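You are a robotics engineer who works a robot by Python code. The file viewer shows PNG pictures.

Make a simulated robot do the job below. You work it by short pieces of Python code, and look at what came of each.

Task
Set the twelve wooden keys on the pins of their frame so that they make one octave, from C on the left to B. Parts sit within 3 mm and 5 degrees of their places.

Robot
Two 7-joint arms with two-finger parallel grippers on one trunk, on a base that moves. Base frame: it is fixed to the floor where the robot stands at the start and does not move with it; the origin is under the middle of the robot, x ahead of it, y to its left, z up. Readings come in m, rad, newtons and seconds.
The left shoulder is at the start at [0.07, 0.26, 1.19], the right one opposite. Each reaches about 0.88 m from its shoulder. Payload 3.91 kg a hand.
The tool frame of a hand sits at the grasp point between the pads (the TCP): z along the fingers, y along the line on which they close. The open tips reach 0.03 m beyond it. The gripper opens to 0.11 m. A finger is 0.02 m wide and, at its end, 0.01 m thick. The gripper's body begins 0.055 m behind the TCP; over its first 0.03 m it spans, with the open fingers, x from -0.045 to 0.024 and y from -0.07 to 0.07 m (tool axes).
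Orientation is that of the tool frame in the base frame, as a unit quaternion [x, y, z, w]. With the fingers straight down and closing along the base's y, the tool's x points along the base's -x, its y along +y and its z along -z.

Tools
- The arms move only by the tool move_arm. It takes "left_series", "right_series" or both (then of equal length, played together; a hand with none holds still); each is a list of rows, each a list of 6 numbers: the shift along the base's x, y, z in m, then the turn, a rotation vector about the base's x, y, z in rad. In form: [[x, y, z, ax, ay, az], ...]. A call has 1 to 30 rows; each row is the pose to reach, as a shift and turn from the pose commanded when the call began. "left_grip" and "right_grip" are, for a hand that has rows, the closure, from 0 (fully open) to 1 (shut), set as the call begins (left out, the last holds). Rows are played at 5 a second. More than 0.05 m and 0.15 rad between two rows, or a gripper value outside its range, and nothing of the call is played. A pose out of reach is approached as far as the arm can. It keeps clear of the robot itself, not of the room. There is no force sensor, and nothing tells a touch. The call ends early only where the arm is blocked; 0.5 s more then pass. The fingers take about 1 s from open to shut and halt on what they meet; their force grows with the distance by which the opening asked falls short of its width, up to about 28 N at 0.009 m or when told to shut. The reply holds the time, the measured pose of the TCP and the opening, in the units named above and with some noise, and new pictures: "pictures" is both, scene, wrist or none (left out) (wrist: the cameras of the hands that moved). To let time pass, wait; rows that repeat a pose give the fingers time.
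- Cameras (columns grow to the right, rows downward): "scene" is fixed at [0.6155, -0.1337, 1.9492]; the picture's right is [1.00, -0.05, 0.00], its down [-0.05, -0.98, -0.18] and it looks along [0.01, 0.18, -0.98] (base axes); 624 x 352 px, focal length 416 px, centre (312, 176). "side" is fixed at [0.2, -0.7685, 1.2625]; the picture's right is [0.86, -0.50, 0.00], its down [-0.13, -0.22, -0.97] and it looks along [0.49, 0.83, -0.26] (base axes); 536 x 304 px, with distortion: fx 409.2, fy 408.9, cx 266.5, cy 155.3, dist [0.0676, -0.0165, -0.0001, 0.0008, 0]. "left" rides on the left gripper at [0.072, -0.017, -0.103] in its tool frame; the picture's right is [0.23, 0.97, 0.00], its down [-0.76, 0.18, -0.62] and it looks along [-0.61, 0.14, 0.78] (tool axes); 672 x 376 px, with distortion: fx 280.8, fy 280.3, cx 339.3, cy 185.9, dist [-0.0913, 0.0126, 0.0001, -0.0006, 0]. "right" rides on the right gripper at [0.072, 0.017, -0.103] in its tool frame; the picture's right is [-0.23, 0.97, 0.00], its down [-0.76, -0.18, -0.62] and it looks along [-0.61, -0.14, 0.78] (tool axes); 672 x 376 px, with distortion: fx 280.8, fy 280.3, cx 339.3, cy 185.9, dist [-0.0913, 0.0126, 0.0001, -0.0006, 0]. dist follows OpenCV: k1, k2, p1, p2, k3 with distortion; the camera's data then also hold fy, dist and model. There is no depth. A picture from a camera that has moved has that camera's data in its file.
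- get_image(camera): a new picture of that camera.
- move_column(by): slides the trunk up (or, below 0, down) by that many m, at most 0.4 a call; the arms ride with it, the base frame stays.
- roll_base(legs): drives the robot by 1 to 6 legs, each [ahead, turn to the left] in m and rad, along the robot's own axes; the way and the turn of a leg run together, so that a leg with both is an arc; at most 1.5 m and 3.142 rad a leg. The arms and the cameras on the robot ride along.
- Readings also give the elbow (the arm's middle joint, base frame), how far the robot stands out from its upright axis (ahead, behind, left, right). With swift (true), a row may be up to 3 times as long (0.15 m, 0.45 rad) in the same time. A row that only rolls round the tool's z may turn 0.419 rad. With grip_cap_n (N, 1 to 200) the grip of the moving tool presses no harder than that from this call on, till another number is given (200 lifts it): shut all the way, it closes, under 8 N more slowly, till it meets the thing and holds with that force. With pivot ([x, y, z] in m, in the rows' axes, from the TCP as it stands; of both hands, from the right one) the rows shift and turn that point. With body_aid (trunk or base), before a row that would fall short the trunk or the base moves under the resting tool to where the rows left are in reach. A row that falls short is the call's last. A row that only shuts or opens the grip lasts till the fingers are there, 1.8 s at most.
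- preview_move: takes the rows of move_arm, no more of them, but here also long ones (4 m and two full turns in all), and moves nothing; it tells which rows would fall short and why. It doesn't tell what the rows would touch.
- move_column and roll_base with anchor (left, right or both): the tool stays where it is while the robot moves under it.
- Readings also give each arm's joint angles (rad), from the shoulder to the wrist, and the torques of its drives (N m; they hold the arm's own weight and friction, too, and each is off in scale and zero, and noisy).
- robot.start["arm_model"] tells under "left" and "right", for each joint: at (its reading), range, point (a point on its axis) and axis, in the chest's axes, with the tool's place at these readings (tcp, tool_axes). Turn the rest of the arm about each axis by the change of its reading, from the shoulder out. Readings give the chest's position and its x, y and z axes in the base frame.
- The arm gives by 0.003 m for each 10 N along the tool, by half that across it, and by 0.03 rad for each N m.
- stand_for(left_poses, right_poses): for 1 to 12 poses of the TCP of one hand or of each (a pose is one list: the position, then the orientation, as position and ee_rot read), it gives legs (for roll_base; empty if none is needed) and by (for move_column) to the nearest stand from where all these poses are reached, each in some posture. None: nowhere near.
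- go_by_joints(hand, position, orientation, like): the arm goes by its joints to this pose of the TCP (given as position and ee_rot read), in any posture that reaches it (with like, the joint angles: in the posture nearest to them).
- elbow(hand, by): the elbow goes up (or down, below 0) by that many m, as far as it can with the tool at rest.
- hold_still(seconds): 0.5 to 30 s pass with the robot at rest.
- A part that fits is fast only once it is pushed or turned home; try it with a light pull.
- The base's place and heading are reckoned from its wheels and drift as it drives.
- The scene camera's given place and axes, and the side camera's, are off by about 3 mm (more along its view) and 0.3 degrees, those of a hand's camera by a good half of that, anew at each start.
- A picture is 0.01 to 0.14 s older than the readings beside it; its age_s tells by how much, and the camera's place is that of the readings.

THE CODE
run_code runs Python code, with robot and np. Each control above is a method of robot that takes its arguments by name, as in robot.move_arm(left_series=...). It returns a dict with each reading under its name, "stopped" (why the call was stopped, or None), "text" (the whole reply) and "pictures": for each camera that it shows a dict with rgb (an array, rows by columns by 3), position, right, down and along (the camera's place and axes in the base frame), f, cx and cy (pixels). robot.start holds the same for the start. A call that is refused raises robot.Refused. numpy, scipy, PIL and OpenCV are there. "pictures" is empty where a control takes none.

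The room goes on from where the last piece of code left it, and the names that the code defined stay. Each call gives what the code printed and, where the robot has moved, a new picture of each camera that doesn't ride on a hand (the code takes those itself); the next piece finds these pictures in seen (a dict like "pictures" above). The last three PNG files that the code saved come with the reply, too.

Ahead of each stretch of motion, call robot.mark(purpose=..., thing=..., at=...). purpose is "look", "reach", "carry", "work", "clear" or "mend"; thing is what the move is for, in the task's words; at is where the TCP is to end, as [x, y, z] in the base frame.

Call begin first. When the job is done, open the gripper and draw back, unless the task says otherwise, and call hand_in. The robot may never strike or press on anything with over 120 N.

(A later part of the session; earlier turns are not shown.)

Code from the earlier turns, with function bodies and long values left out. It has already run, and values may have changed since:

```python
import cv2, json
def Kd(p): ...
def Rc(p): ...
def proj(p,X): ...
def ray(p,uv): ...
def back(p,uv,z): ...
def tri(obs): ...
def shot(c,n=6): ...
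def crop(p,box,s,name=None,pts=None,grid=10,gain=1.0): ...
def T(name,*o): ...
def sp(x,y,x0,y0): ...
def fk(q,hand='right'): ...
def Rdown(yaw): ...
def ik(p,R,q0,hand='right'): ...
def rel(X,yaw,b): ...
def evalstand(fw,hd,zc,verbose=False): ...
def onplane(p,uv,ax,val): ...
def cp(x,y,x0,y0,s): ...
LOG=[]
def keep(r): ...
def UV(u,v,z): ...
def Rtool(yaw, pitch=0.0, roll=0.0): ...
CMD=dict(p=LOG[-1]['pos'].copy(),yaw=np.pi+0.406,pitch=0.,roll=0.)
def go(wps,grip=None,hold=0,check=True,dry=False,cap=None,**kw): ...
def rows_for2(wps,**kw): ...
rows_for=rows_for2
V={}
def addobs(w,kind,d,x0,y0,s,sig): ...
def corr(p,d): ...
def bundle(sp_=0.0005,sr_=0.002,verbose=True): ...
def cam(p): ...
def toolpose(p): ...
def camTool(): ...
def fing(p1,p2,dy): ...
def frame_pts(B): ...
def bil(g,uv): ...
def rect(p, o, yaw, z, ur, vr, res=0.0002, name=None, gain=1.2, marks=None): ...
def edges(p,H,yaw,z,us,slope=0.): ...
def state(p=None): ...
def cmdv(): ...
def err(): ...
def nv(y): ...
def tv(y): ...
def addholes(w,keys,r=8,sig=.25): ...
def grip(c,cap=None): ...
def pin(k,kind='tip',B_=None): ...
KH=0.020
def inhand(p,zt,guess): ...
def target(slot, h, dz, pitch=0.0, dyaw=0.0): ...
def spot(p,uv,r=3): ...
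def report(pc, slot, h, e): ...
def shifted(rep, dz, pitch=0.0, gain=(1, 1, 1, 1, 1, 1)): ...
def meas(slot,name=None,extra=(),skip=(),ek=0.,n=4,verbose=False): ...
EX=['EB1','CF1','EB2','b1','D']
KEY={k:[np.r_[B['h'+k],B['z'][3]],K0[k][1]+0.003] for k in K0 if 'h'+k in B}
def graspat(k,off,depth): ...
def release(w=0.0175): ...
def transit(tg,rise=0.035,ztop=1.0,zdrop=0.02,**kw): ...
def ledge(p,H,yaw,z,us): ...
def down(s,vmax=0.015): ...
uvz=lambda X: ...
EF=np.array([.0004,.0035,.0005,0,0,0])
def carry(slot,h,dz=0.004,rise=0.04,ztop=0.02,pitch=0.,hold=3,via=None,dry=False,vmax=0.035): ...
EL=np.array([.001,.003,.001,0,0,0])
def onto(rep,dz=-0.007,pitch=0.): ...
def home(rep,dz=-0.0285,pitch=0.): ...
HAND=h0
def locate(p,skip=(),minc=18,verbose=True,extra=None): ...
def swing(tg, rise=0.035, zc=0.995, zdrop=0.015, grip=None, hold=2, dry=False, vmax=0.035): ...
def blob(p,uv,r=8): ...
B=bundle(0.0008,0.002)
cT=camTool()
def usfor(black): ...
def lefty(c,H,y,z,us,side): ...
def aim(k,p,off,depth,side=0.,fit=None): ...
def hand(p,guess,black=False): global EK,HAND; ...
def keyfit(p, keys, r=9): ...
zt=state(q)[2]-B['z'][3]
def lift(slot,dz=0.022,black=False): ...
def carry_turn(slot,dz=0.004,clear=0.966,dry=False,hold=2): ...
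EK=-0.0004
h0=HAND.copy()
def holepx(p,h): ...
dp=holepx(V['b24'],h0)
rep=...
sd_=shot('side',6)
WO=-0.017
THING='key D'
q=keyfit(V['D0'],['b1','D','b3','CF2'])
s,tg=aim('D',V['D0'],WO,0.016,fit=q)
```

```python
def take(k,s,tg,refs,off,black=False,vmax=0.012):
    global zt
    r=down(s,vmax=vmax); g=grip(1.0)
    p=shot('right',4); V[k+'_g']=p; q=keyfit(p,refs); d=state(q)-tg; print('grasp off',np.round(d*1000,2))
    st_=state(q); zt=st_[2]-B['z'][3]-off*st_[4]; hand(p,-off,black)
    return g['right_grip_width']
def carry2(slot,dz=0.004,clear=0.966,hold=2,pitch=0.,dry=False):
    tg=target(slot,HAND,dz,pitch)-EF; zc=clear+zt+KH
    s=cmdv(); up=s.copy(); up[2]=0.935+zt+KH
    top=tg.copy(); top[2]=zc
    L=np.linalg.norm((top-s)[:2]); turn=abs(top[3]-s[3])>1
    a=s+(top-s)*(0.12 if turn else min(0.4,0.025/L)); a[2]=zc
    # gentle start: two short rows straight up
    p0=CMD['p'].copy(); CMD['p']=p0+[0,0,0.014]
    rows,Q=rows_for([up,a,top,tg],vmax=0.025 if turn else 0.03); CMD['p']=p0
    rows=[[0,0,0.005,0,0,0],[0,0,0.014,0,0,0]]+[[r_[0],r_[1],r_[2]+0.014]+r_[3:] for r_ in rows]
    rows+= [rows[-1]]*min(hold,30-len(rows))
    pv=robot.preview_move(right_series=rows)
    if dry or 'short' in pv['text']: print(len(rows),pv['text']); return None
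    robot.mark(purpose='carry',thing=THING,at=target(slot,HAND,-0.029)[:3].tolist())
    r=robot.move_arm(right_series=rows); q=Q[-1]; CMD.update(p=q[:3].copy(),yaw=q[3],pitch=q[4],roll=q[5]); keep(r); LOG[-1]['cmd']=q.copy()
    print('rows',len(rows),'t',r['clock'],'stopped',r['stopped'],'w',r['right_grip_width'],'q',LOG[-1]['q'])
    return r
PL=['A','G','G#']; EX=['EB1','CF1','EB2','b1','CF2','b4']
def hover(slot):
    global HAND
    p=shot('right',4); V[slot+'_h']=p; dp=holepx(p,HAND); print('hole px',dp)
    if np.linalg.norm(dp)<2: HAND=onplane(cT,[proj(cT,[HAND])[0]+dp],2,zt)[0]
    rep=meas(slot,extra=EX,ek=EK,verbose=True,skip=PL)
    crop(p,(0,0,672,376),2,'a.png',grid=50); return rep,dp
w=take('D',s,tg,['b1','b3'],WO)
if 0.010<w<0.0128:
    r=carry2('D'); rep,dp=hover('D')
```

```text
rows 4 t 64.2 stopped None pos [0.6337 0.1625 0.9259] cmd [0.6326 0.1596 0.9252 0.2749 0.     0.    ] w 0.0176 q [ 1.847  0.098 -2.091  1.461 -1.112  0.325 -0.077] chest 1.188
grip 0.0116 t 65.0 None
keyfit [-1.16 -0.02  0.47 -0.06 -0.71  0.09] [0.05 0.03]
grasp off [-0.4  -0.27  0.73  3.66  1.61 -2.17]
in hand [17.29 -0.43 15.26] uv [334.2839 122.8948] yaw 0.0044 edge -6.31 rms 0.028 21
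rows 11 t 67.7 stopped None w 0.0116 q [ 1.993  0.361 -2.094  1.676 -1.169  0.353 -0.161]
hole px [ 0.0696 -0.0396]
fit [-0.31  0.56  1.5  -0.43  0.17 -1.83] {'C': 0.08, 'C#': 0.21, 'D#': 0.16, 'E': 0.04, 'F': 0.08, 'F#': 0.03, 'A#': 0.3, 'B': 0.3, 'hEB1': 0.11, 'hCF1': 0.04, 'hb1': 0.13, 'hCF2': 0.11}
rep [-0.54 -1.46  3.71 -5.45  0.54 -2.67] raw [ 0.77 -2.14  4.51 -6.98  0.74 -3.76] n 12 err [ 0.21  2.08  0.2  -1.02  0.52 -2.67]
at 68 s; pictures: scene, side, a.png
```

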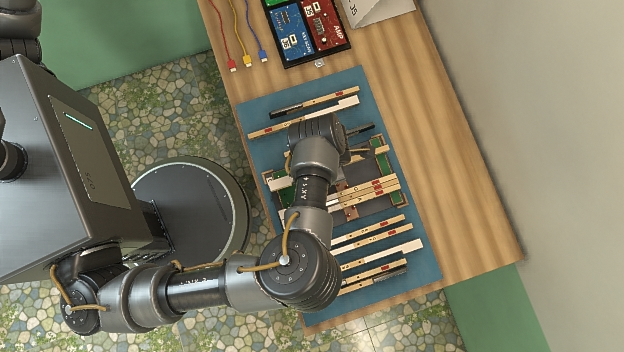

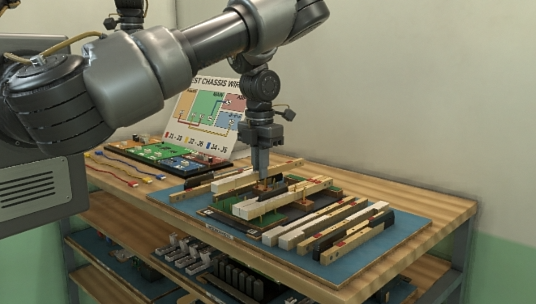

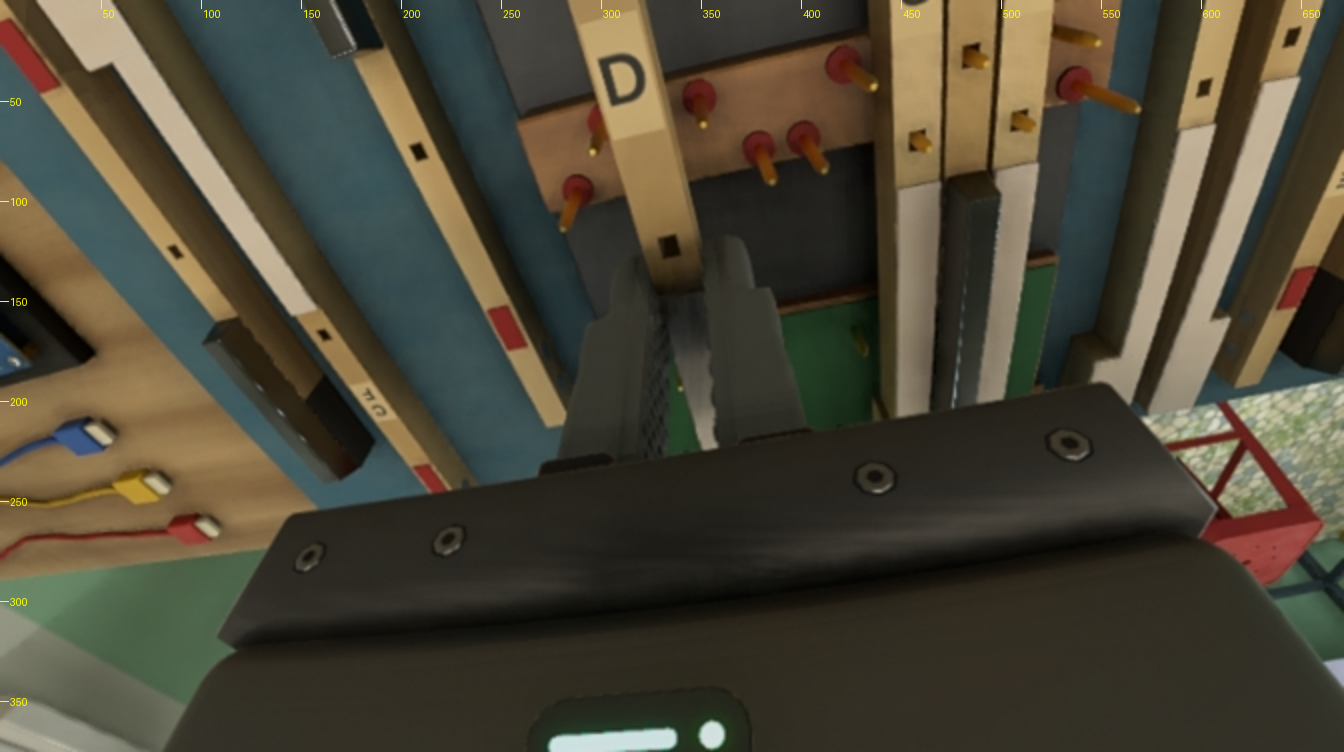

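```python
hand(V['D_h'],-WO); rep=meas('D',extra=EX,ek=EK,skip=PL)
def seat(slot,rep,final=-0.0285,pitch=0.,black=False):
    L=0.098 if black else 0.133
    for it in range(3):
        if abs(rep[1])<0.0009 and abs(rep[0])<0.0014: break
        s=shifted(rep,min(0.0015,rep[2]),gain=(.8,.8,1,.4,0,0)); go([s],vmax=0.003,hold=1,ease=False,check=False)
        rep=meas(slot,extra=EX,ek=EK,skip=PL)
    else:
        if abs(rep[1])>0.0009: print('not aligned'); return rep,False
    s=shifted(rep,-0.006,gain=(.7,.7,1,.4,0,0)); m=s.copy(); m[2]=CMD['p'][2]-min(0.002,max(rep[2]-0.001,0.0005))
    go([m,s],vmax=0.003,hold=1,ease=False,check=False)
    rep=meas(slot,slot+'_on',extra=EX,ek=EK,skip=PL); dp=holepx(V[slot+'_on'],HAND); print('hole px',dp,LOG[-1]['tq'])
    if not(rep[2]<-0.0045 and np.linalg.norm(dp)<1.0 and abs(rep[1]-L*rep[3])<0.0012): print('stop: check'); return rep,False
    home(rep,final,pitch); rep=meas(slot,slot+'_in',extra=EX,ek=EK,skip=PL); print(LOG[-1]['tq'])
    crop(V[slot+'_in'],(200,0,480,240),5,'a.png',gain=1.3,grid=20)
    return rep,abs(rep[2]-final)<0.0015
rep,ok=seat('D',rep); print(ok)
```

```text
in hand [17.3  -0.39 15.26] uv [334.3536 122.8552] yaw 0.0038 edge -6.3 rms 0.033 21
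rep [-0.54 -1.46  3.71 -4.88  0.51 -2.67] raw [ 0.77 -2.14  4.51 -6.38  0.74 -3.76] n 12 err [ 0.21  2.08  0.2  -1.05  0.49 -2.66]
rows 2 t 68.3 stopped None pos [0.6611 0.0615 0.9838] cmd [0.6612 0.0604 0.9845 0.2813 0.     0.    ] w 0.0116 q [ 1.988  0.358 -2.094  1.669 -1.168  0.351 -0.162] chest 1.1902
rep [ 0.27  0.19  2.06 -4.57  1.36 -3.07] raw [ 0.43  0.7   1.37 -4.39  1.48 -3.58] n 12 err [ 0.41  2.68  0.75 -2.69  1.34 -3.07]
rows 4 t 69.2 stopped None pos [0.6597 0.0623 0.9763] cmd [0.6611 0.0601 0.9764 0.2831 0.     0.    ] w 0.0116 q [ 1.972  0.356 -2.098  1.669 -1.161  0.335 -0.159] chest 1.1902
rep [-0.13  0.45 -6.27 -4.86  0.74 -3.18] raw [-0.32  0.05 -6.47 -5.73  0.29 -4.07] n 11 err [ 0.11  3.05  0.5  -4.81  0.73 -3.18]
hole px [-0.0001  0.0285] [20.73 -0.23  5.98 -2.37 -0.09 -0.06  0.02]
rows 7 t 70.8 stopped None pos [0.662  0.0617 0.9538] cmd [ 0.6613  0.0599  0.9542  0.2855 -0.0002  0.    ] w 0.0116 q [ 1.93   0.356 -2.107  1.663 -1.14   0.298 -0.168] chest 1.1902
rep [ -0.    -0.1  -28.04   1.94  -0.01  -2.41] raw [ -0.1   -0.55 -28.06   2.1    0.21  -3.81] n 10 err [ 0.29  2.7   0.97 -0.44  0.2  -2.41]
[20.93 -0.77  5.54 -2.39 -0.24 -0.16 -0.06]
True
at 71 s; pictures: scene, side, a.png
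```

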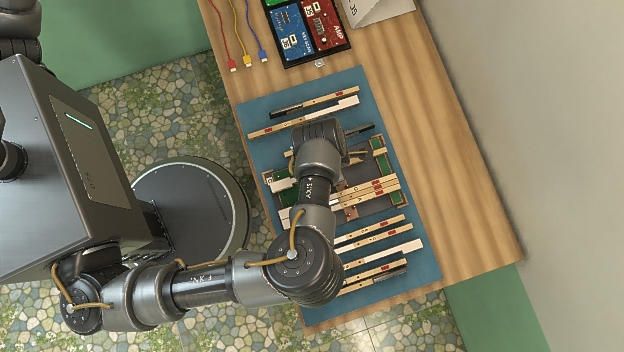

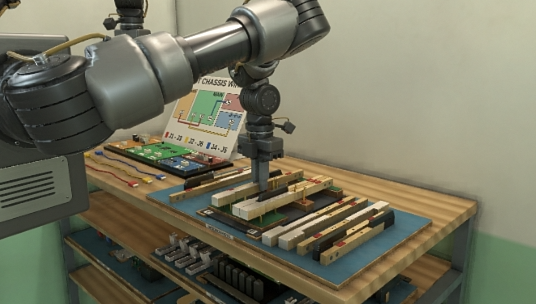

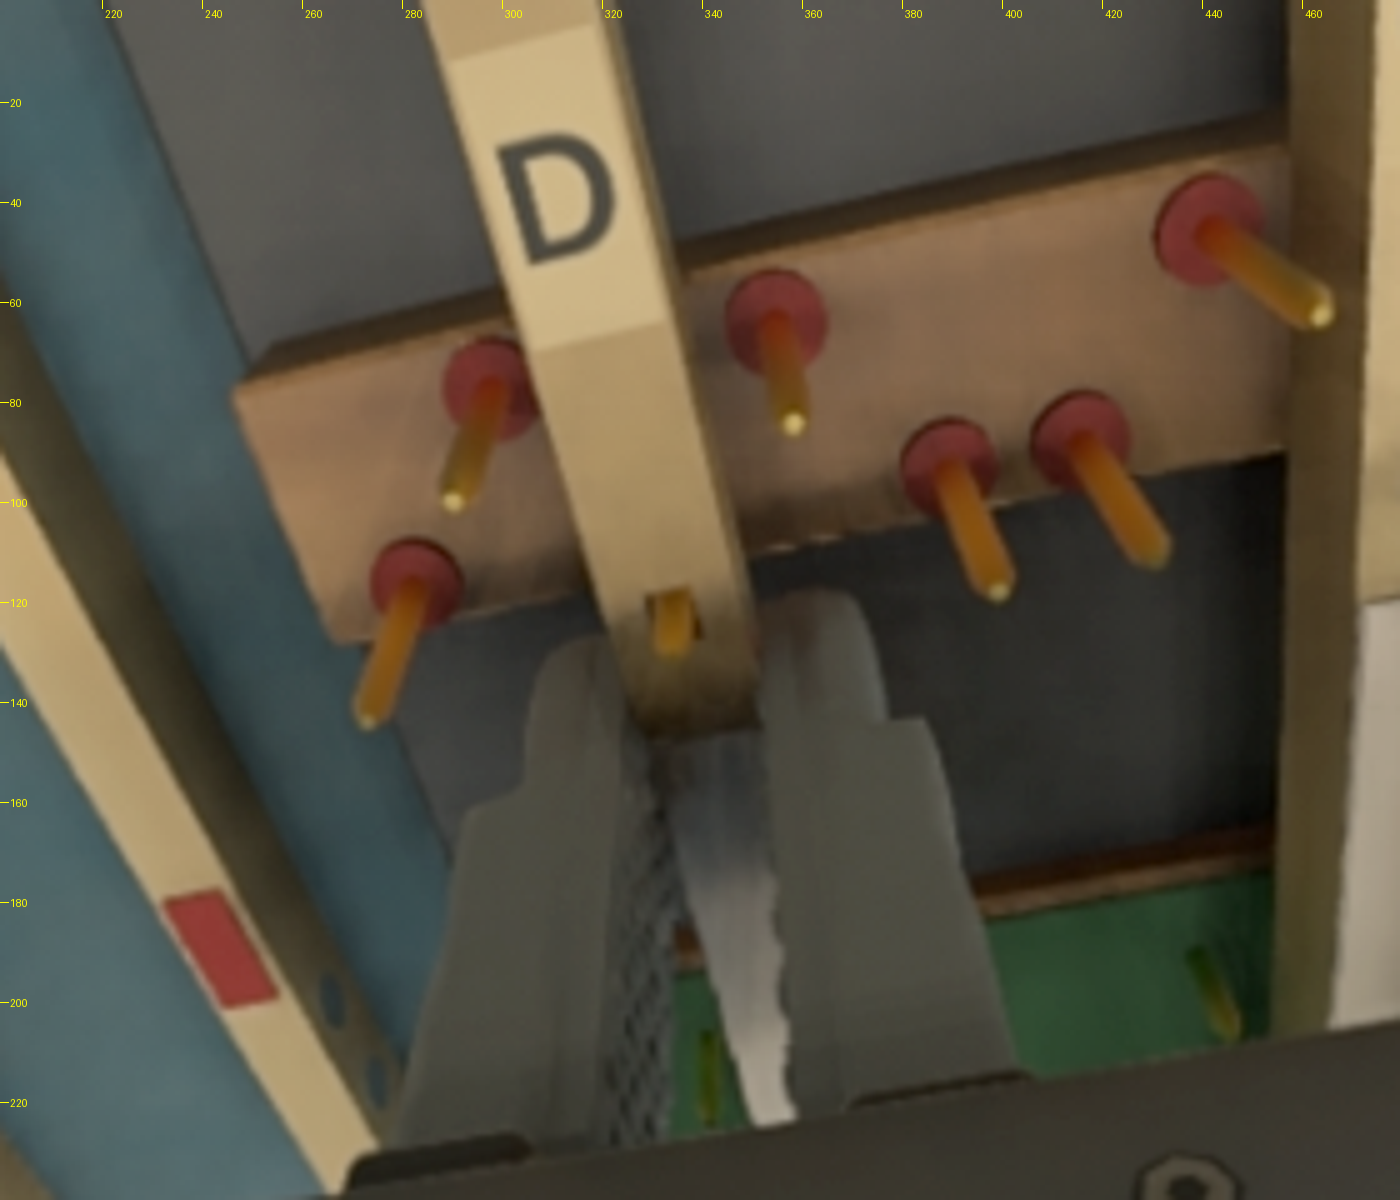

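```python
PL.append('D')
CO=-0.022
tg=graspat('CF2',CO,-0.018); print(tg)
rows,Q=rows_for([cmdv()+[0,0,.04,0,0,0],tg-EL,graspat('CF2',CO,0.016)-EL]); pv=robot.preview_move(right_series=rows); print(len(rows),pv['text'])
if 'short' not in pv['text']:
    release()
    THING='key C'
    robot.mark(purpose='reach',thing=THING,at=graspat('CF2',CO,0.016)[:3].tolist())
    r=swing(tg-EL,rise=0.036,zc=0.997)
    V['C0']=shot('right',4)
    crop(V['C0'],(0,0,672,376),2,'a.png',grid=50,pts=proj(cam(V['C0']),[KEY[k][0] for k in ['b1','b3','CF2']]))
```

```text
[ 0.6262  0.2086  0.9594 -2.8659  0.      0.    ]
26 every row is in reach
grip 0.0164 t 71.4 None
rows 27 t 77.0 stopped None pos [0.6263 0.2081 0.9583] cmd [ 0.6252  0.2056  0.9584 -2.8659  0.      0.    ] w 0.0164 q [ 1.817 -0.003 -1.941  1.262 -1.29   0.347  2.969] chest 1.1904
at 77 s; pictures: scene, side, a.png
```

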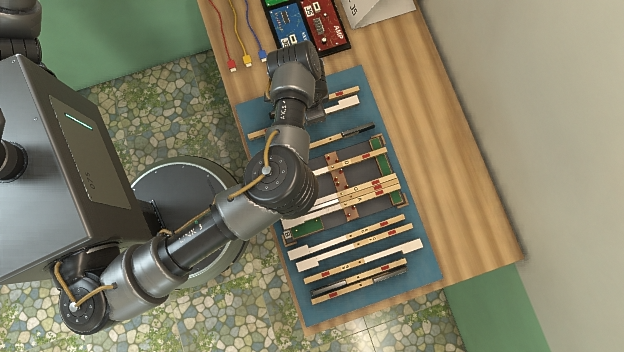

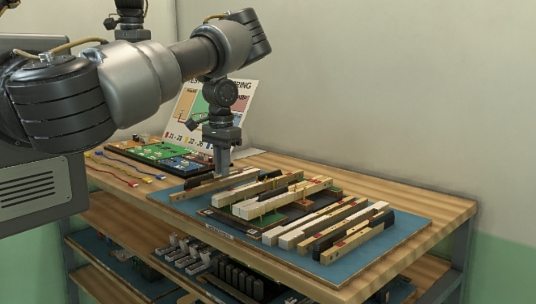

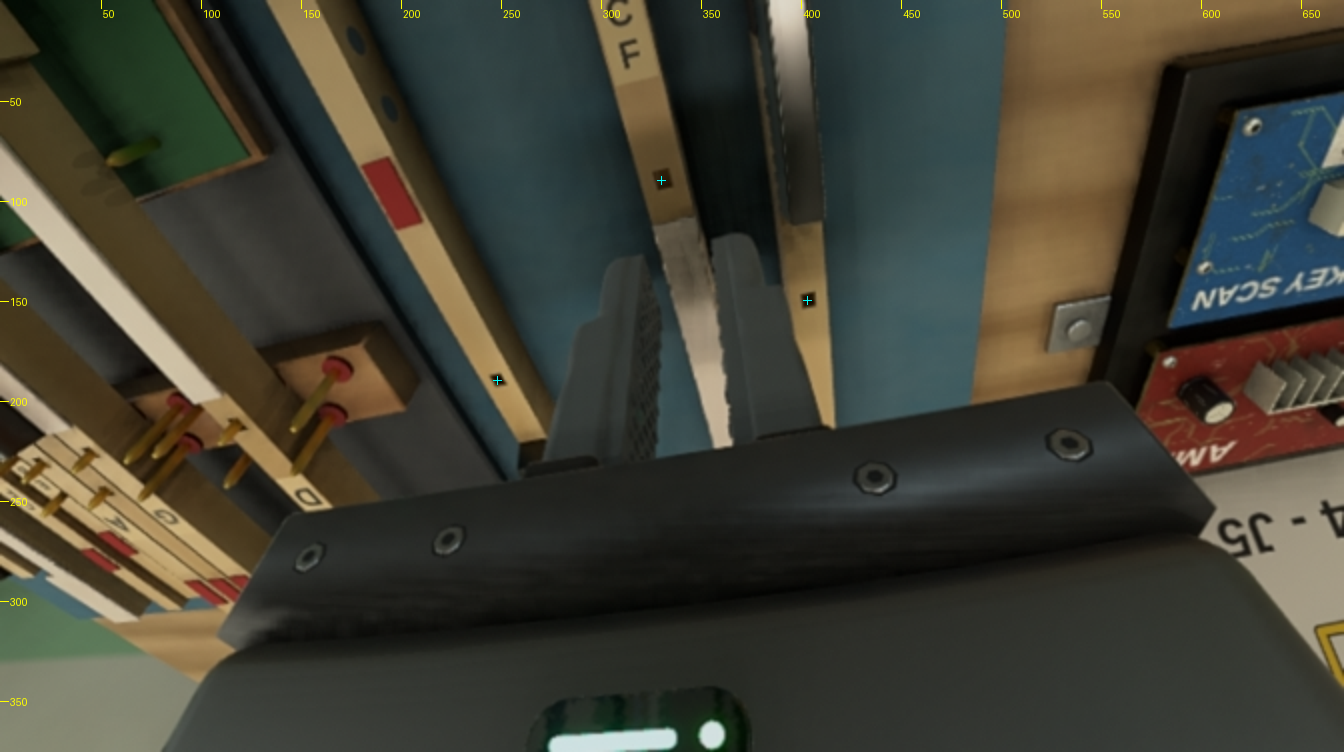

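```python
q=keyfit(V['C0'],['b1','b3','CF2'],r=8)
s,tg=aim('CF2',V['C0'],CO,0.016,fit=q)
w=take('CF2',s,tg,['b3','CF2'],CO)
EX=['EB1','CF1','EB2','b1','b3','b4']
if 0.010<w<0.0128:
    r=carry2('C'); rep,dp=hover('C'); hand(V['C_h'],-CO)
```

```text
keyfit [-0.41  0.18  0.01 -0.2   0.15 -1.04] [0.07 0.07 0.11]
CF2 hole moved [-0.01  0.06  0.  ] dyaw -0.001 edge 6.33 rms 0.036 19
E [0.48 4.51 0.37] [1.2 2.9 0.2]
rows 4 t 78.3 stopped None pos [0.627  0.2041 0.926 ] cmd [ 0.6257  0.2042  0.9251 -2.8669  0.      0.    ] w 0.0164 q [ 1.758  0.002 -1.955  1.258 -1.26   0.295  2.965] chest 1.1904
grip 0.0116 t 78.9 None
keyfit [ 0.69 -1.73  0.69  0.37 -1.28  5.  ] [0.72 0.61]
grasp off [ 1.02 -0.01 -0.58 -1.83  2.61 -2.26]
in hand [22.83 -0.1  13.98] uv [331.9965 112.9926] yaw 0.0093 edge -6.26 rms 0.023 18
rows 30 t 85.0 stopped None w 0.0116 q [ 2.053  0.262 -2.208  1.681 -1.025  0.403 -0.063]
hole px [-0.158   0.0245]
fit [ 0.76  0.44  0.21 -0.34 -0.37 -0.45] {'C#': 0.16, 'D#': 0.05, 'E': 0.14, 'F': 0.05, 'F#': 0.18, 'B': 0.1, 'hEB1': 0.14, 'hb1': 0.02, 'hb3': 0.15}
rep [-0.09 -0.08  4.8  -7.49  3.81 -1.31] raw [ 0.58  0.47  4.67 -7.61  4.01 -1.95] n 9 err [ 0.23  3.3   1.22  1.82  3.8  -1.32]
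in hand [22.83 -0.17 13.98] uv [331.8385 113.0171] yaw 0.0072 edge -6.24 rms 0.023 18
at 85 s; pictures: scene, side, a.png
```

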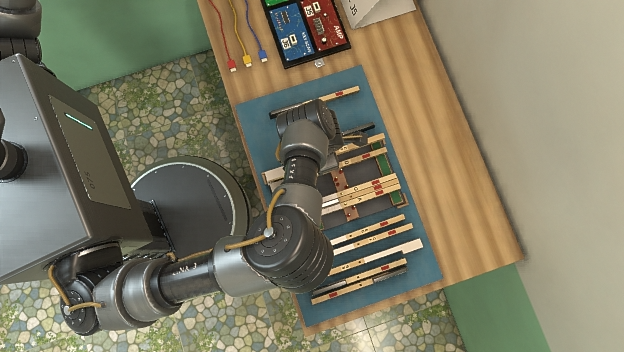

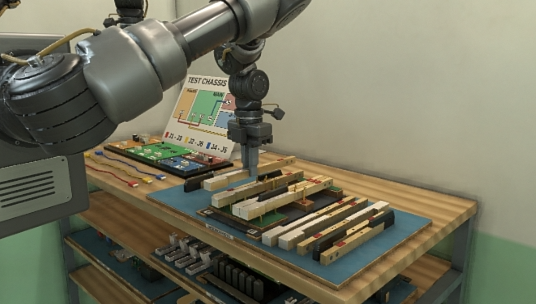

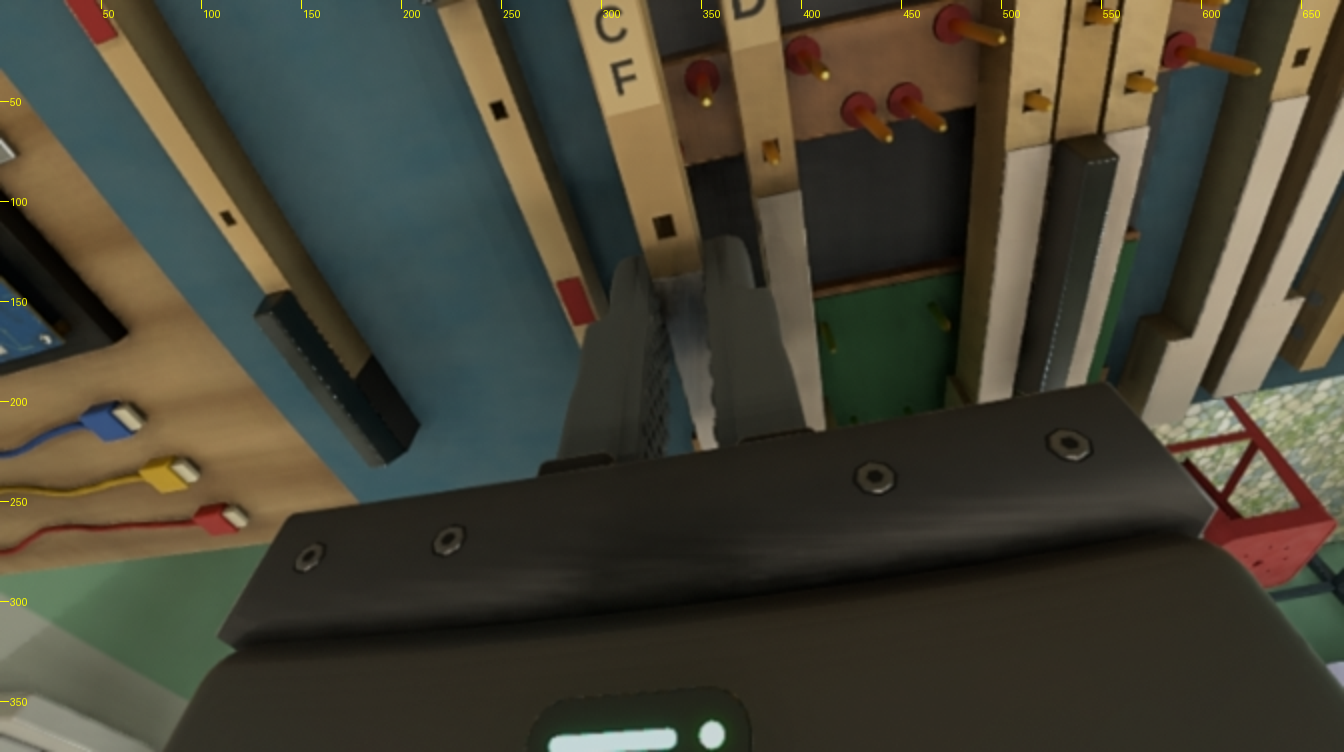

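```python
def edge_y(p,z,xs):
    c=dict(cT); c['rgb']=p['rgb']; g=p['rgb'][...,0].astype(np.float32); ys=np.arange(-0.009,-0.004,0.00005); out=[]
    for x in xs:
        pr=0
        for dx in np.linspace(-.002,.002,9):
            uv=proj(c,np.c_[np.full_like(ys,x+dx),ys,np.full_like(ys,z)]).astype(np.float32); pr=pr+cv2.remap(g,uv[None,:,0],uv[None,:,1],cv2.INTER_CUBIC)[0]/9
        d=np.gradient(cv2.GaussianBlur(pr[None],(0,0),3)[0]); i=d.argmax(); w=np.clip(d-0.5*d[i],0,None)*(abs(np.arange(len(ys))-i)<20); out.append((w*ys).sum()/w.sum())
    return np.array(out)
for w_,z_ in [('A1',0.0165),('A2',0.0165),('G6',0.0144),('G7',0.0144),('D_g',0.0153),('D_h',0.0153),('CF2_g',0.014),('C_h',0.014)]:
    print(w_,np.round(edge_y(V[w_],z_-0.0014,[-0.045,-0.035,-0.025])*1000,2),np.round(edge_y(V[w_],z_,[0.02,0.025,0.03,0.035,0.04,0.045,0.05,0.055])*1000,2))
```

```text
A1 [-6.63 -6.64 -6.51] [-6.63 -6.58 -6.51 -6.49 -6.54 -6.46 -6.45 -6.44]
A2 [-6.73 -6.41 -6.48] [-6.57 -6.55 -6.51 -6.45 -6.48 -6.44 -6.43 -6.45]
G6 [-6.82 -6.86 -6.6 ] [-6.82 -6.78 -6.74 -6.74 -6.75 -6.7  -6.7  -6.7 ]
G7 [-6.82 -6.89 -6.6 ] [-6.78 -6.76 -6.73 -6.7  -6.76 -6.68 -6.71 -6.7 ]
D_g [-6.68 -6.58 -6.57] [-6.79 -6.73 -6.65 -6.67 -6.69 -6.59 -6.6  -6.57]
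D_h [-6.73 -6.49 -8.05] [-6.71 -6.69 -6.65 -6.6  -6.64 -6.52 -6.58 -6.58]
CF2_g [-6.75 -6.8  -6.5 ] [-6.38 -6.34 -6.26 -6.24 -6.23 -6.17 -6.09 -6.05]
C_h [-6.6  -6.56 -6.35] [-6.42 -6.39 -6.33 -6.31 -6.32 -6.26 -6.21 -6.17]
at 85 s; pictures: none, as the robot has not moved
```

```python
def ekwhite(p):
    a=np.median(edge_y(p,zt-0.0014,[-0.045,-0.04,-0.035,-0.03,-0.025])); b=np.mean(edge_y(p,zt,[0.025,0.03,0.035,0.04,0.045,0.05,0.055]))
    return float(np.clip((b-a)/0.075,-0.004,0.005))
EK=ekwhite(V['C_h']); print(EK)
rep=meas('C',extra=EX,ek=EK,skip=PL)
rep,ok=seat('C',rep); print(ok)
```

```text
0.00296128292095432
rep [-0.09 -0.08  4.8  -1.15  3.79 -1.3 ] raw [ 0.58  0.47  4.67 -1.26  4.   -1.95] n 9 err [ 0.23  3.3   1.22  1.81  3.79 -1.31]
rows 5 t 86.1 stopped None pos [0.6487 0.0869 0.9745] cmd [0.6479 0.0854 0.9746 0.2798 0.     0.    ] w 0.0116 q [ 2.032  0.264 -2.211  1.681 -1.016  0.384 -0.063] chest 1.1898
rep [-0.05 -0.71 -5.74 -1.14  4.7   0.27] raw [ 0.17 -1.37 -5.98 -0.31  5.2  -0.99] n 8 err [0.38 2.58 1.45 1.36 4.7  0.26]
hole px [-0.057   0.0043] [20.5   0.37  4.95 -2.86 -0.46 -0.05  0.  ]
rows 7 t 87.6 stopped None pos [0.6486 0.087  0.9533] cmd [ 0.6479  0.0858  0.9519  0.2804 -0.0014  0.    ] w 0.0116 q [ 1.988  0.258 -2.22   1.672 -1.002  0.344 -0.063] chest 1.1898
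rep [  0.5   -0.61 -27.85  -2.62   4.6   -1.29] raw [  1.3   -1.85 -28.49  -1.66   4.87  -2.54] n 7 err [ 0.9   2.5   2.08 -0.69  6.   -1.3 ]
[21.32 -0.05  5.18 -3.19 -0.17  0.18 -0.08]
True
at 88 s; pictures: scene, side, a.png
```

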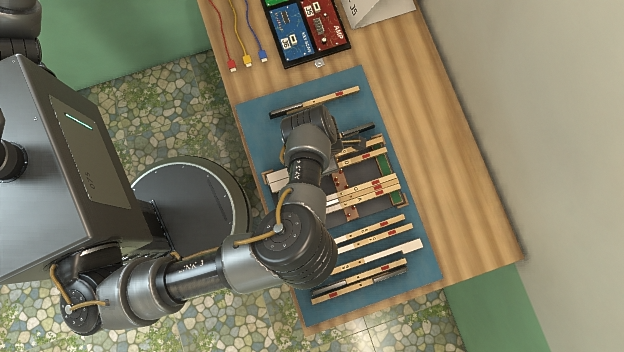

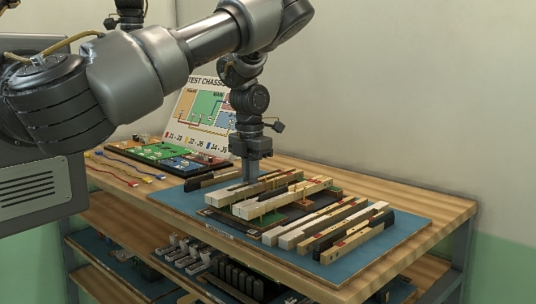

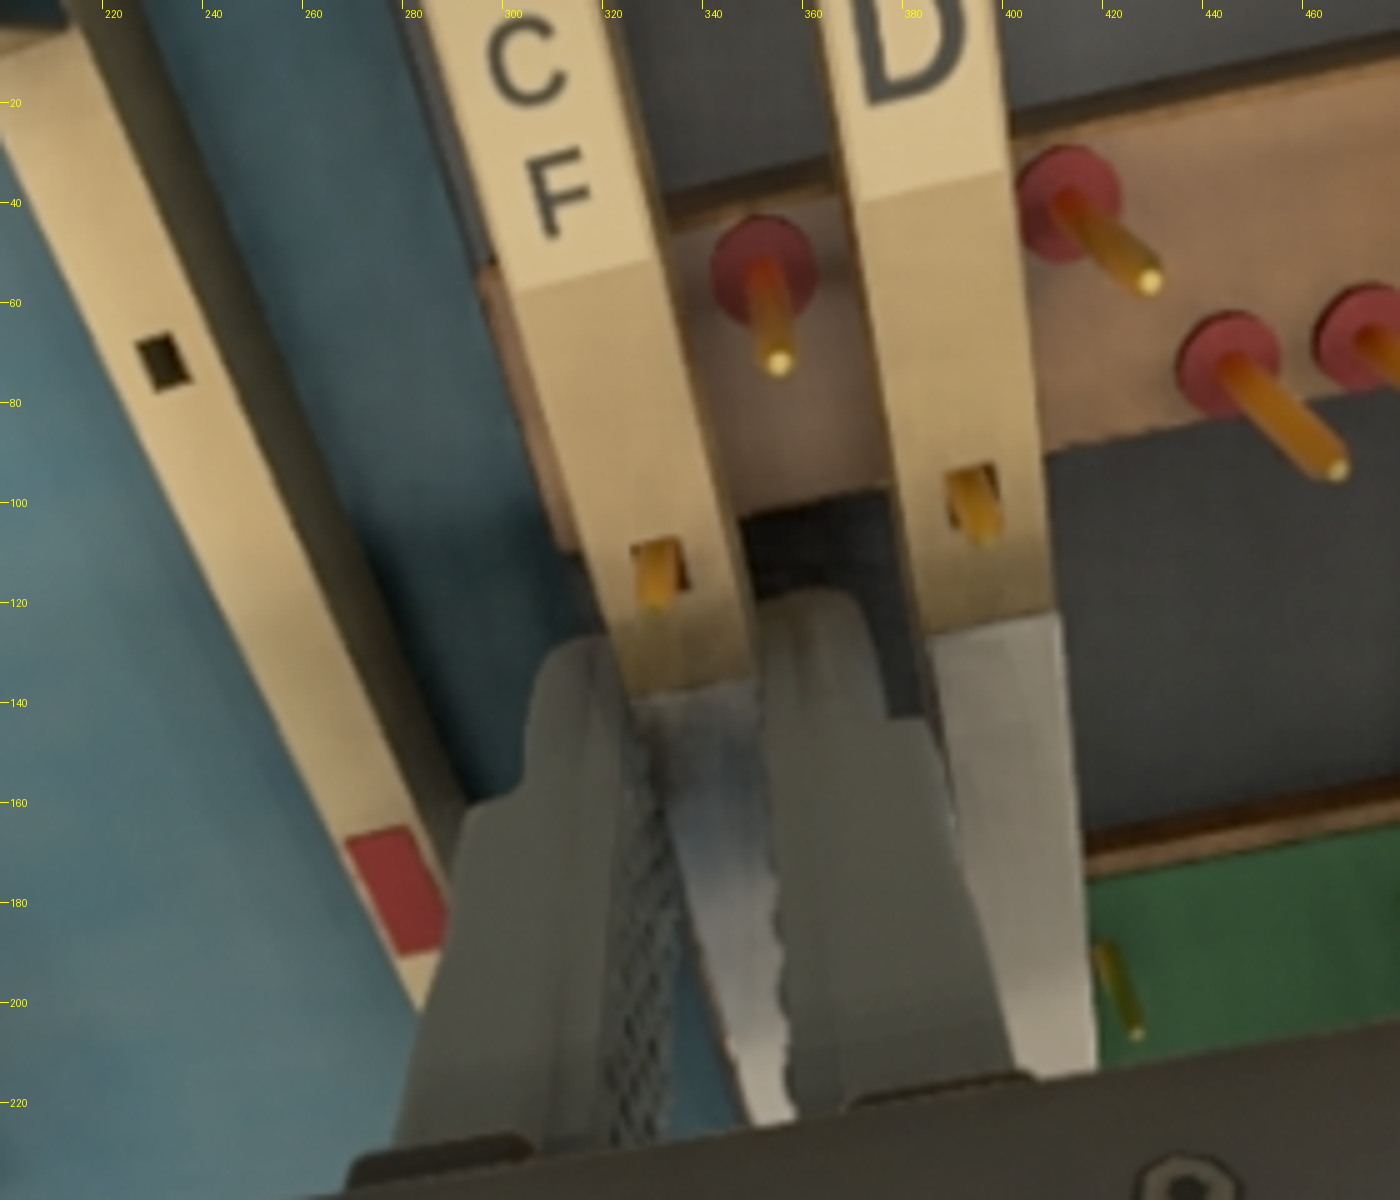

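```python
PL.append('C')
release(0.0165)
THING='key E'; EO=-0.020
robot.mark(purpose='reach',thing=THING,at=graspat('EB1',EO,0.015)[:3].tolist())
s=cmdv(); up=s.copy(); up[2]+=0.033; up[4:]=0; tg=graspat('EB1',EO,-0.007)-EF; top=tg.copy(); top[2]=0.985
a=up+(top-up)*0.15; a[2]=0.999; b=up+(top-up)*0.8; b[2]=0.997
r=go([up,a,b,top,tg],vmax=0.033,hold=2)
V['E0']=shot('right',4); q=keyfit(V['E0'],['EB1','CF1','EB2','b4','b5'])
s,tg=aim('EB1',V['E0'],EO,0.015,fit=q); print((s-cmdv())*1000)
rect(cam(q),KEY['EB1'][0],KEY['EB1'][1],B['z'][3],(-0.06,0.03),(-0.05,0.03),res=0.0001,name='a.png',marks=[(u,v) for u in(-0.01,-0.03) for v in(.008,-.008,-.0176,.0176)])
```

```text
grip 0.0155 t 88.4 None
rows 12 t 91.0 stopped None pos [ 0.6952 -0.1085  0.9479] cmd [ 0.6953 -0.1096  0.9479  0.2974  0.      0.    ] w 0.0155 q [ 1.991  0.752 -2.203  1.796 -1.185  0.225 -0.471] chest 1.1905
keyfit [-0.76  0.32 -0.33 -0.19  0.2  -1.44] [0.1  0.03 0.04 0.05 0.08]
EB1 hole moved [ 0.05 -0.01  0.  ] dyaw -0.0043 edge 6.29 rms 0.024 20
E [-0.02  2.13  0.84] [ 0.5 -2.8 -4.7]
[  0.444    1.4359 -22.3421  -4.3173   0.       0.    ]
at 91 s; pictures: scene, side, a.png
```

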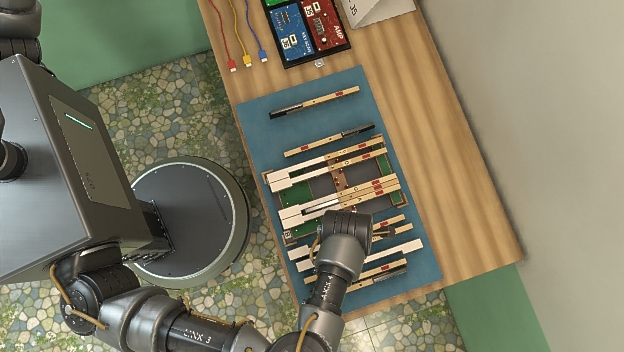

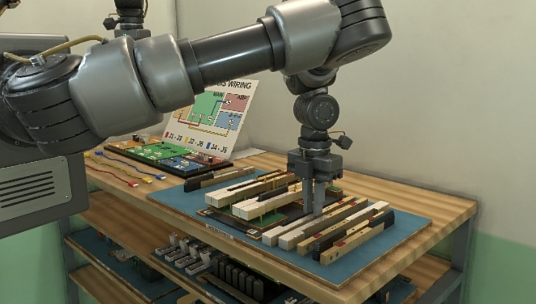

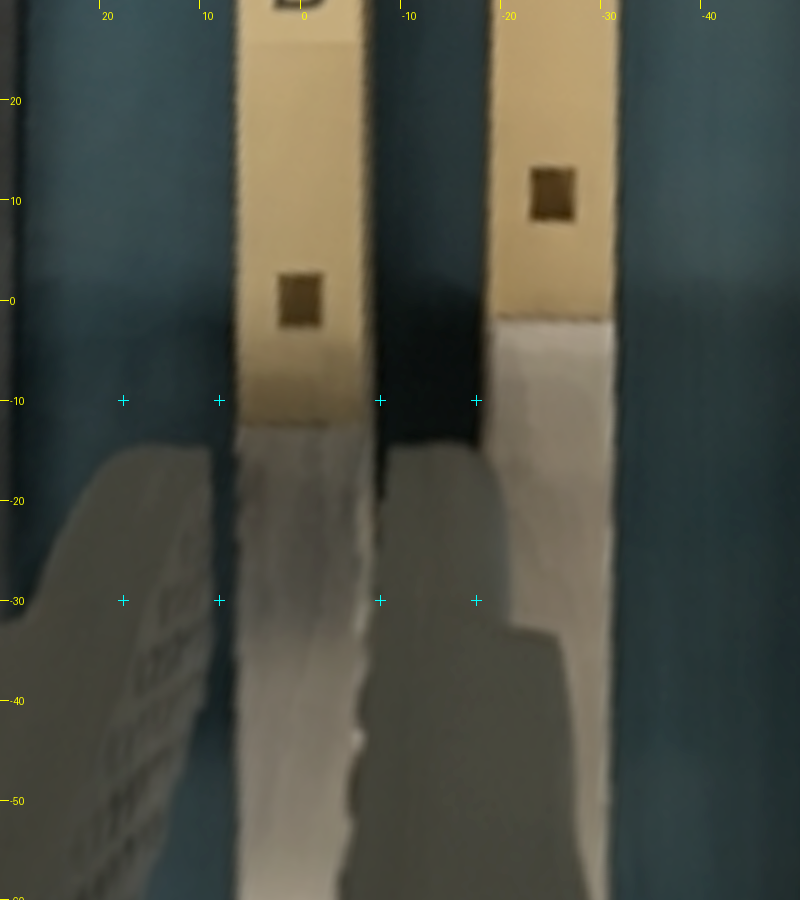

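```python
s,tg=aim('EB1',V['E0'],EO,0.015,fit=q,side=-0.0004)
m=s.copy(); m[2]+=0.0185
r=go([m],hold=1,check=False)
V['E1']=shot('right',4); q=keyfit(V['E1'],['EB1','CF1','EB2','b4','b5'])
s,tg=aim('EB1',V['E1'],EO,0.015,fit=q,side=-0.0004); d=s-cmdv(); lat=d[:3]@tv(tg[3]); print(d*1000,lat*1000)
if abs(lat)<0.0007:
    s[:2]=CMD['p'][:2]+0.5*d[:2]
    r=go([s],vmax=0.006)
    V['E2']=shot('right',4); q=keyfit(V['E2'],['CF1','EB2','b4','b5']); print((state(q)-tg)*1000,LOG[-1]['tq'])
    crop(V['E2'],(240,0,470,230),6,'a.png',gain=1.6,grid=20)
```

```text
EB1 hole moved [0. 0. 0.] dyaw -0.0 edge 6.29 rms 0.024 20
E [-0.02  2.13  0.84] [ 0.5 -2.8 -4.7]
rows 2 t 91.4 stopped None pos [ 0.6965 -0.1081  0.9444] cmd [ 0.6958 -0.1086  0.9441  0.2931  0.      0.    ] w 0.0155 q [ 1.984  0.749 -2.203  1.789 -1.18   0.222 -0.475] chest 1.1905
keyfit [-0.13 -0.06  0.4  -0.09 -0.17 -0.81] [0.05 0.06 0.04 0.05 0.08]
EB1 hole moved [-0.02  0.01  0.  ] dyaw -0.0002 edge 6.31 rms 0.021 21
E [1.09 2.43 1.4 ] [ 5.5 -4.4 -4.7]
[ -1.1323  -0.279  -19.0611  -0.2017   0.       0.    ] 0.05981353055088578
rows 5 t 92.7 stopped None pos [ 0.6964 -0.109   0.9248] cmd [ 0.6952 -0.1087  0.925   0.2929  0.      0.    ] w 0.0155 q [ 1.941  0.747 -2.206  1.78  -1.154  0.188 -0.476] chest 1.1912
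keyfit [-0.63 -0.53 -0.19  0.38 -0.65  0.66] [0.08 0.02 0.03 0.05]
[ 0.9665  0.4455 -0.6849  5.6243 -2.754  -3.894 ] [18.19 -4.12  5.9  -1.1  -0.12 -0.02  0.04]
at 93 s; pictures: scene, side, a.png
```

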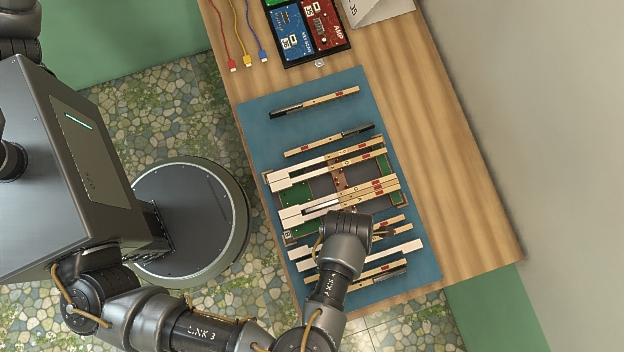

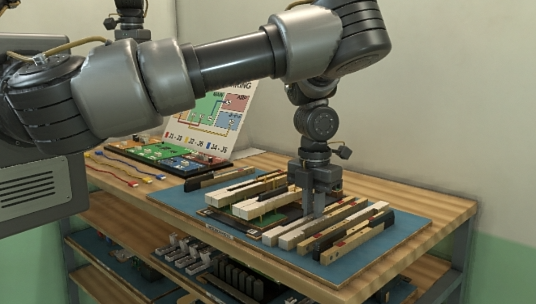

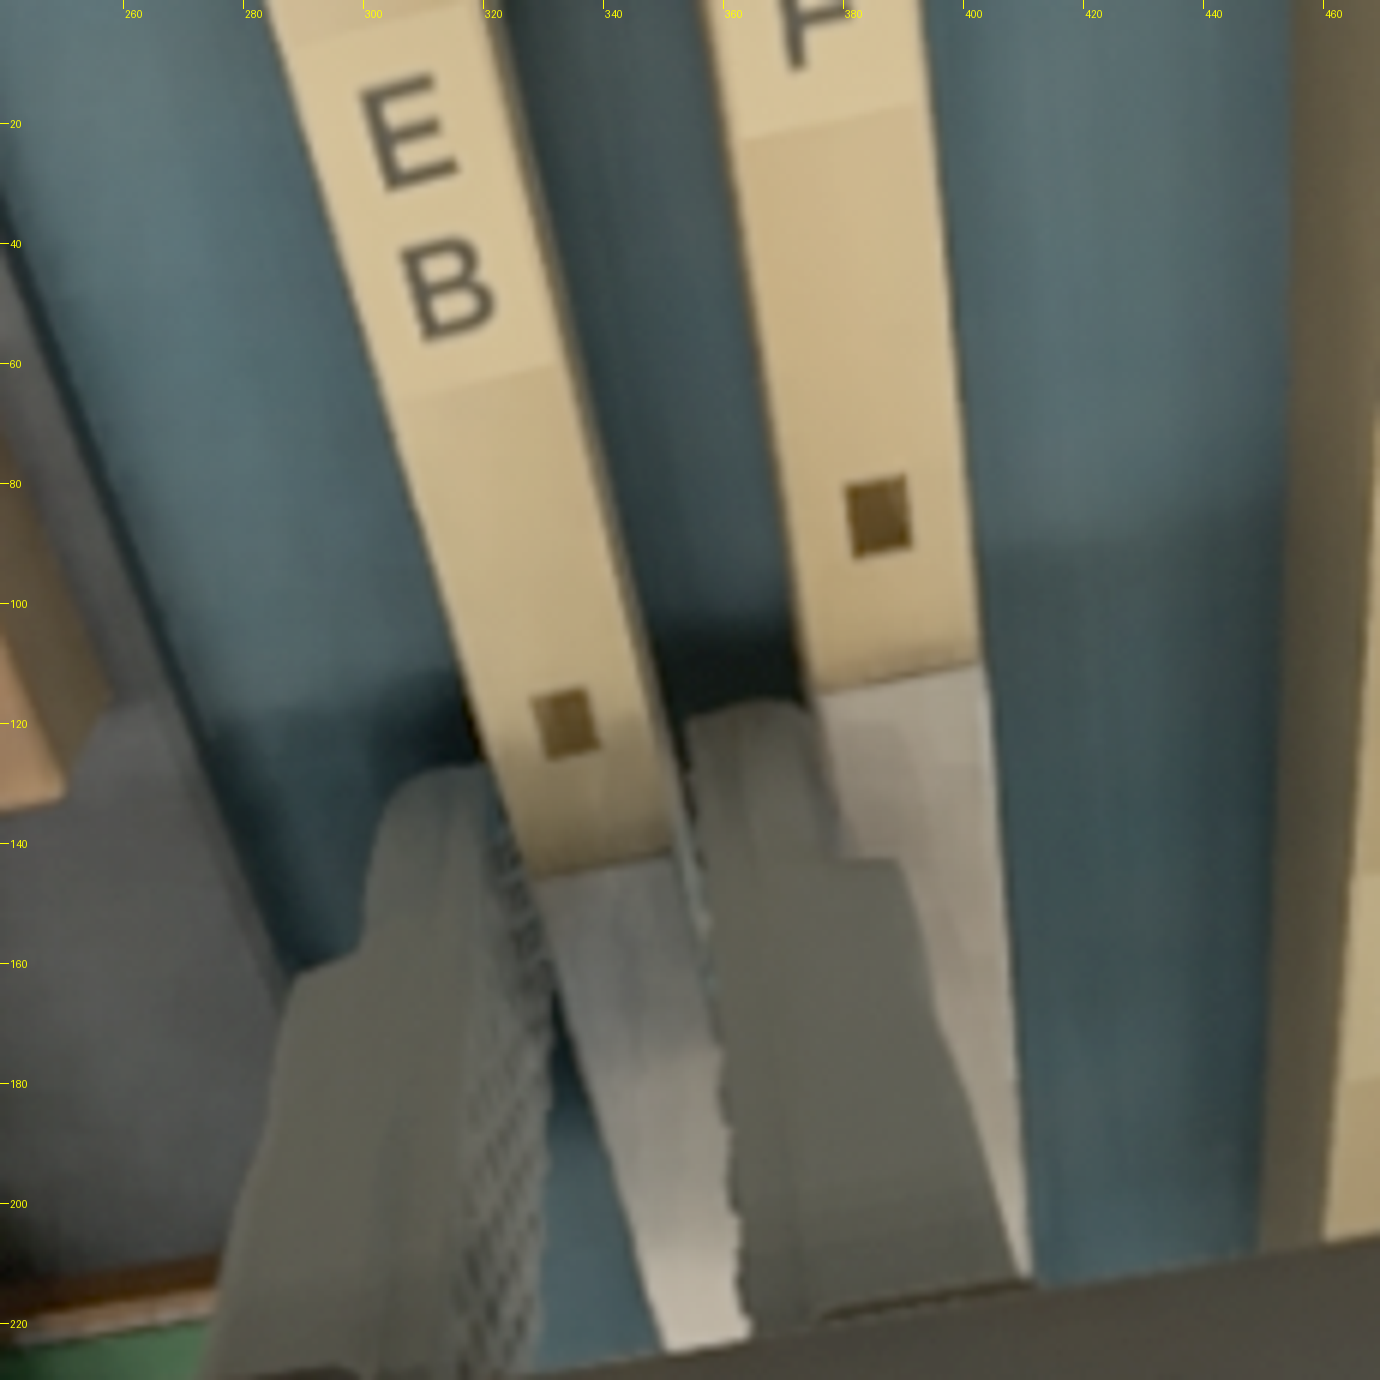

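```python
def close(k,tg,refs,off,black=False):
    global zt
    g=grip(1.0)
    p=shot('right',4); V[k+'_g']=p; q=keyfit(p,refs); d=state(q)-tg; print('grasp off',np.round(d*1000,2))
    st_=state(q); zt=st_[2]-B['z'][3]-off*st_[4]; hand(p,-off,black)
    return g['right_grip_width']
w=close('EB1',tg,['CF1','EB2','b4','b5'],EO)
EX=['CF1','EB2','b1','b3','b4']
if 0.010<w<0.0128:
    EK=ekwhite(V['EB1_g']); print(EK)
    r=carry2('E',clear=0.968); rep,dp=hover('E'); print(ekwhite(V['E_h']))
```

```text
grip 0.0116 t 93.5 None
keyfit [-0.75  0.21 -0.16 -0.12 -0.21 -0.18] [0.05 0.03 0.01 0.03]
grasp off [ 1.02  0.68 -0.85 -3.81 -2.83 -4.34]
in hand [18.94 -0.47 14.6 ] uv [333.305  120.3391] yaw -0.0035 edge -6.28 rms 0.02 20
-0.004
rows 12 t 96.4 stopped None w 0.0116 q [ 1.977  0.435 -2.065  1.707 -1.211  0.319 -0.206]
hole px [0.0848 0.0685]
fit [ 0.04  0.31 -0.05 -0.5  -0.43 -0.39] {'C#': 0.13, 'D#': 0.03, 'F': 0.14, 'F#': 0.03, 'A#': 0.07, 'B': 0.12, 'hCF1': 0.22, 'hb1': 0.05, 'hb3': 0.08}
rep [ 0.17  1.16  4.4   5.32  3.72 -0.52] raw [ 0.44  1.06  4.14  5.28  4.07 -1.2 ] n 9 err [ 0.16  4.66  0.83  1.32  3.72 -0.53]
-0.004
at 96 s; pictures: scene, side, a.png
```

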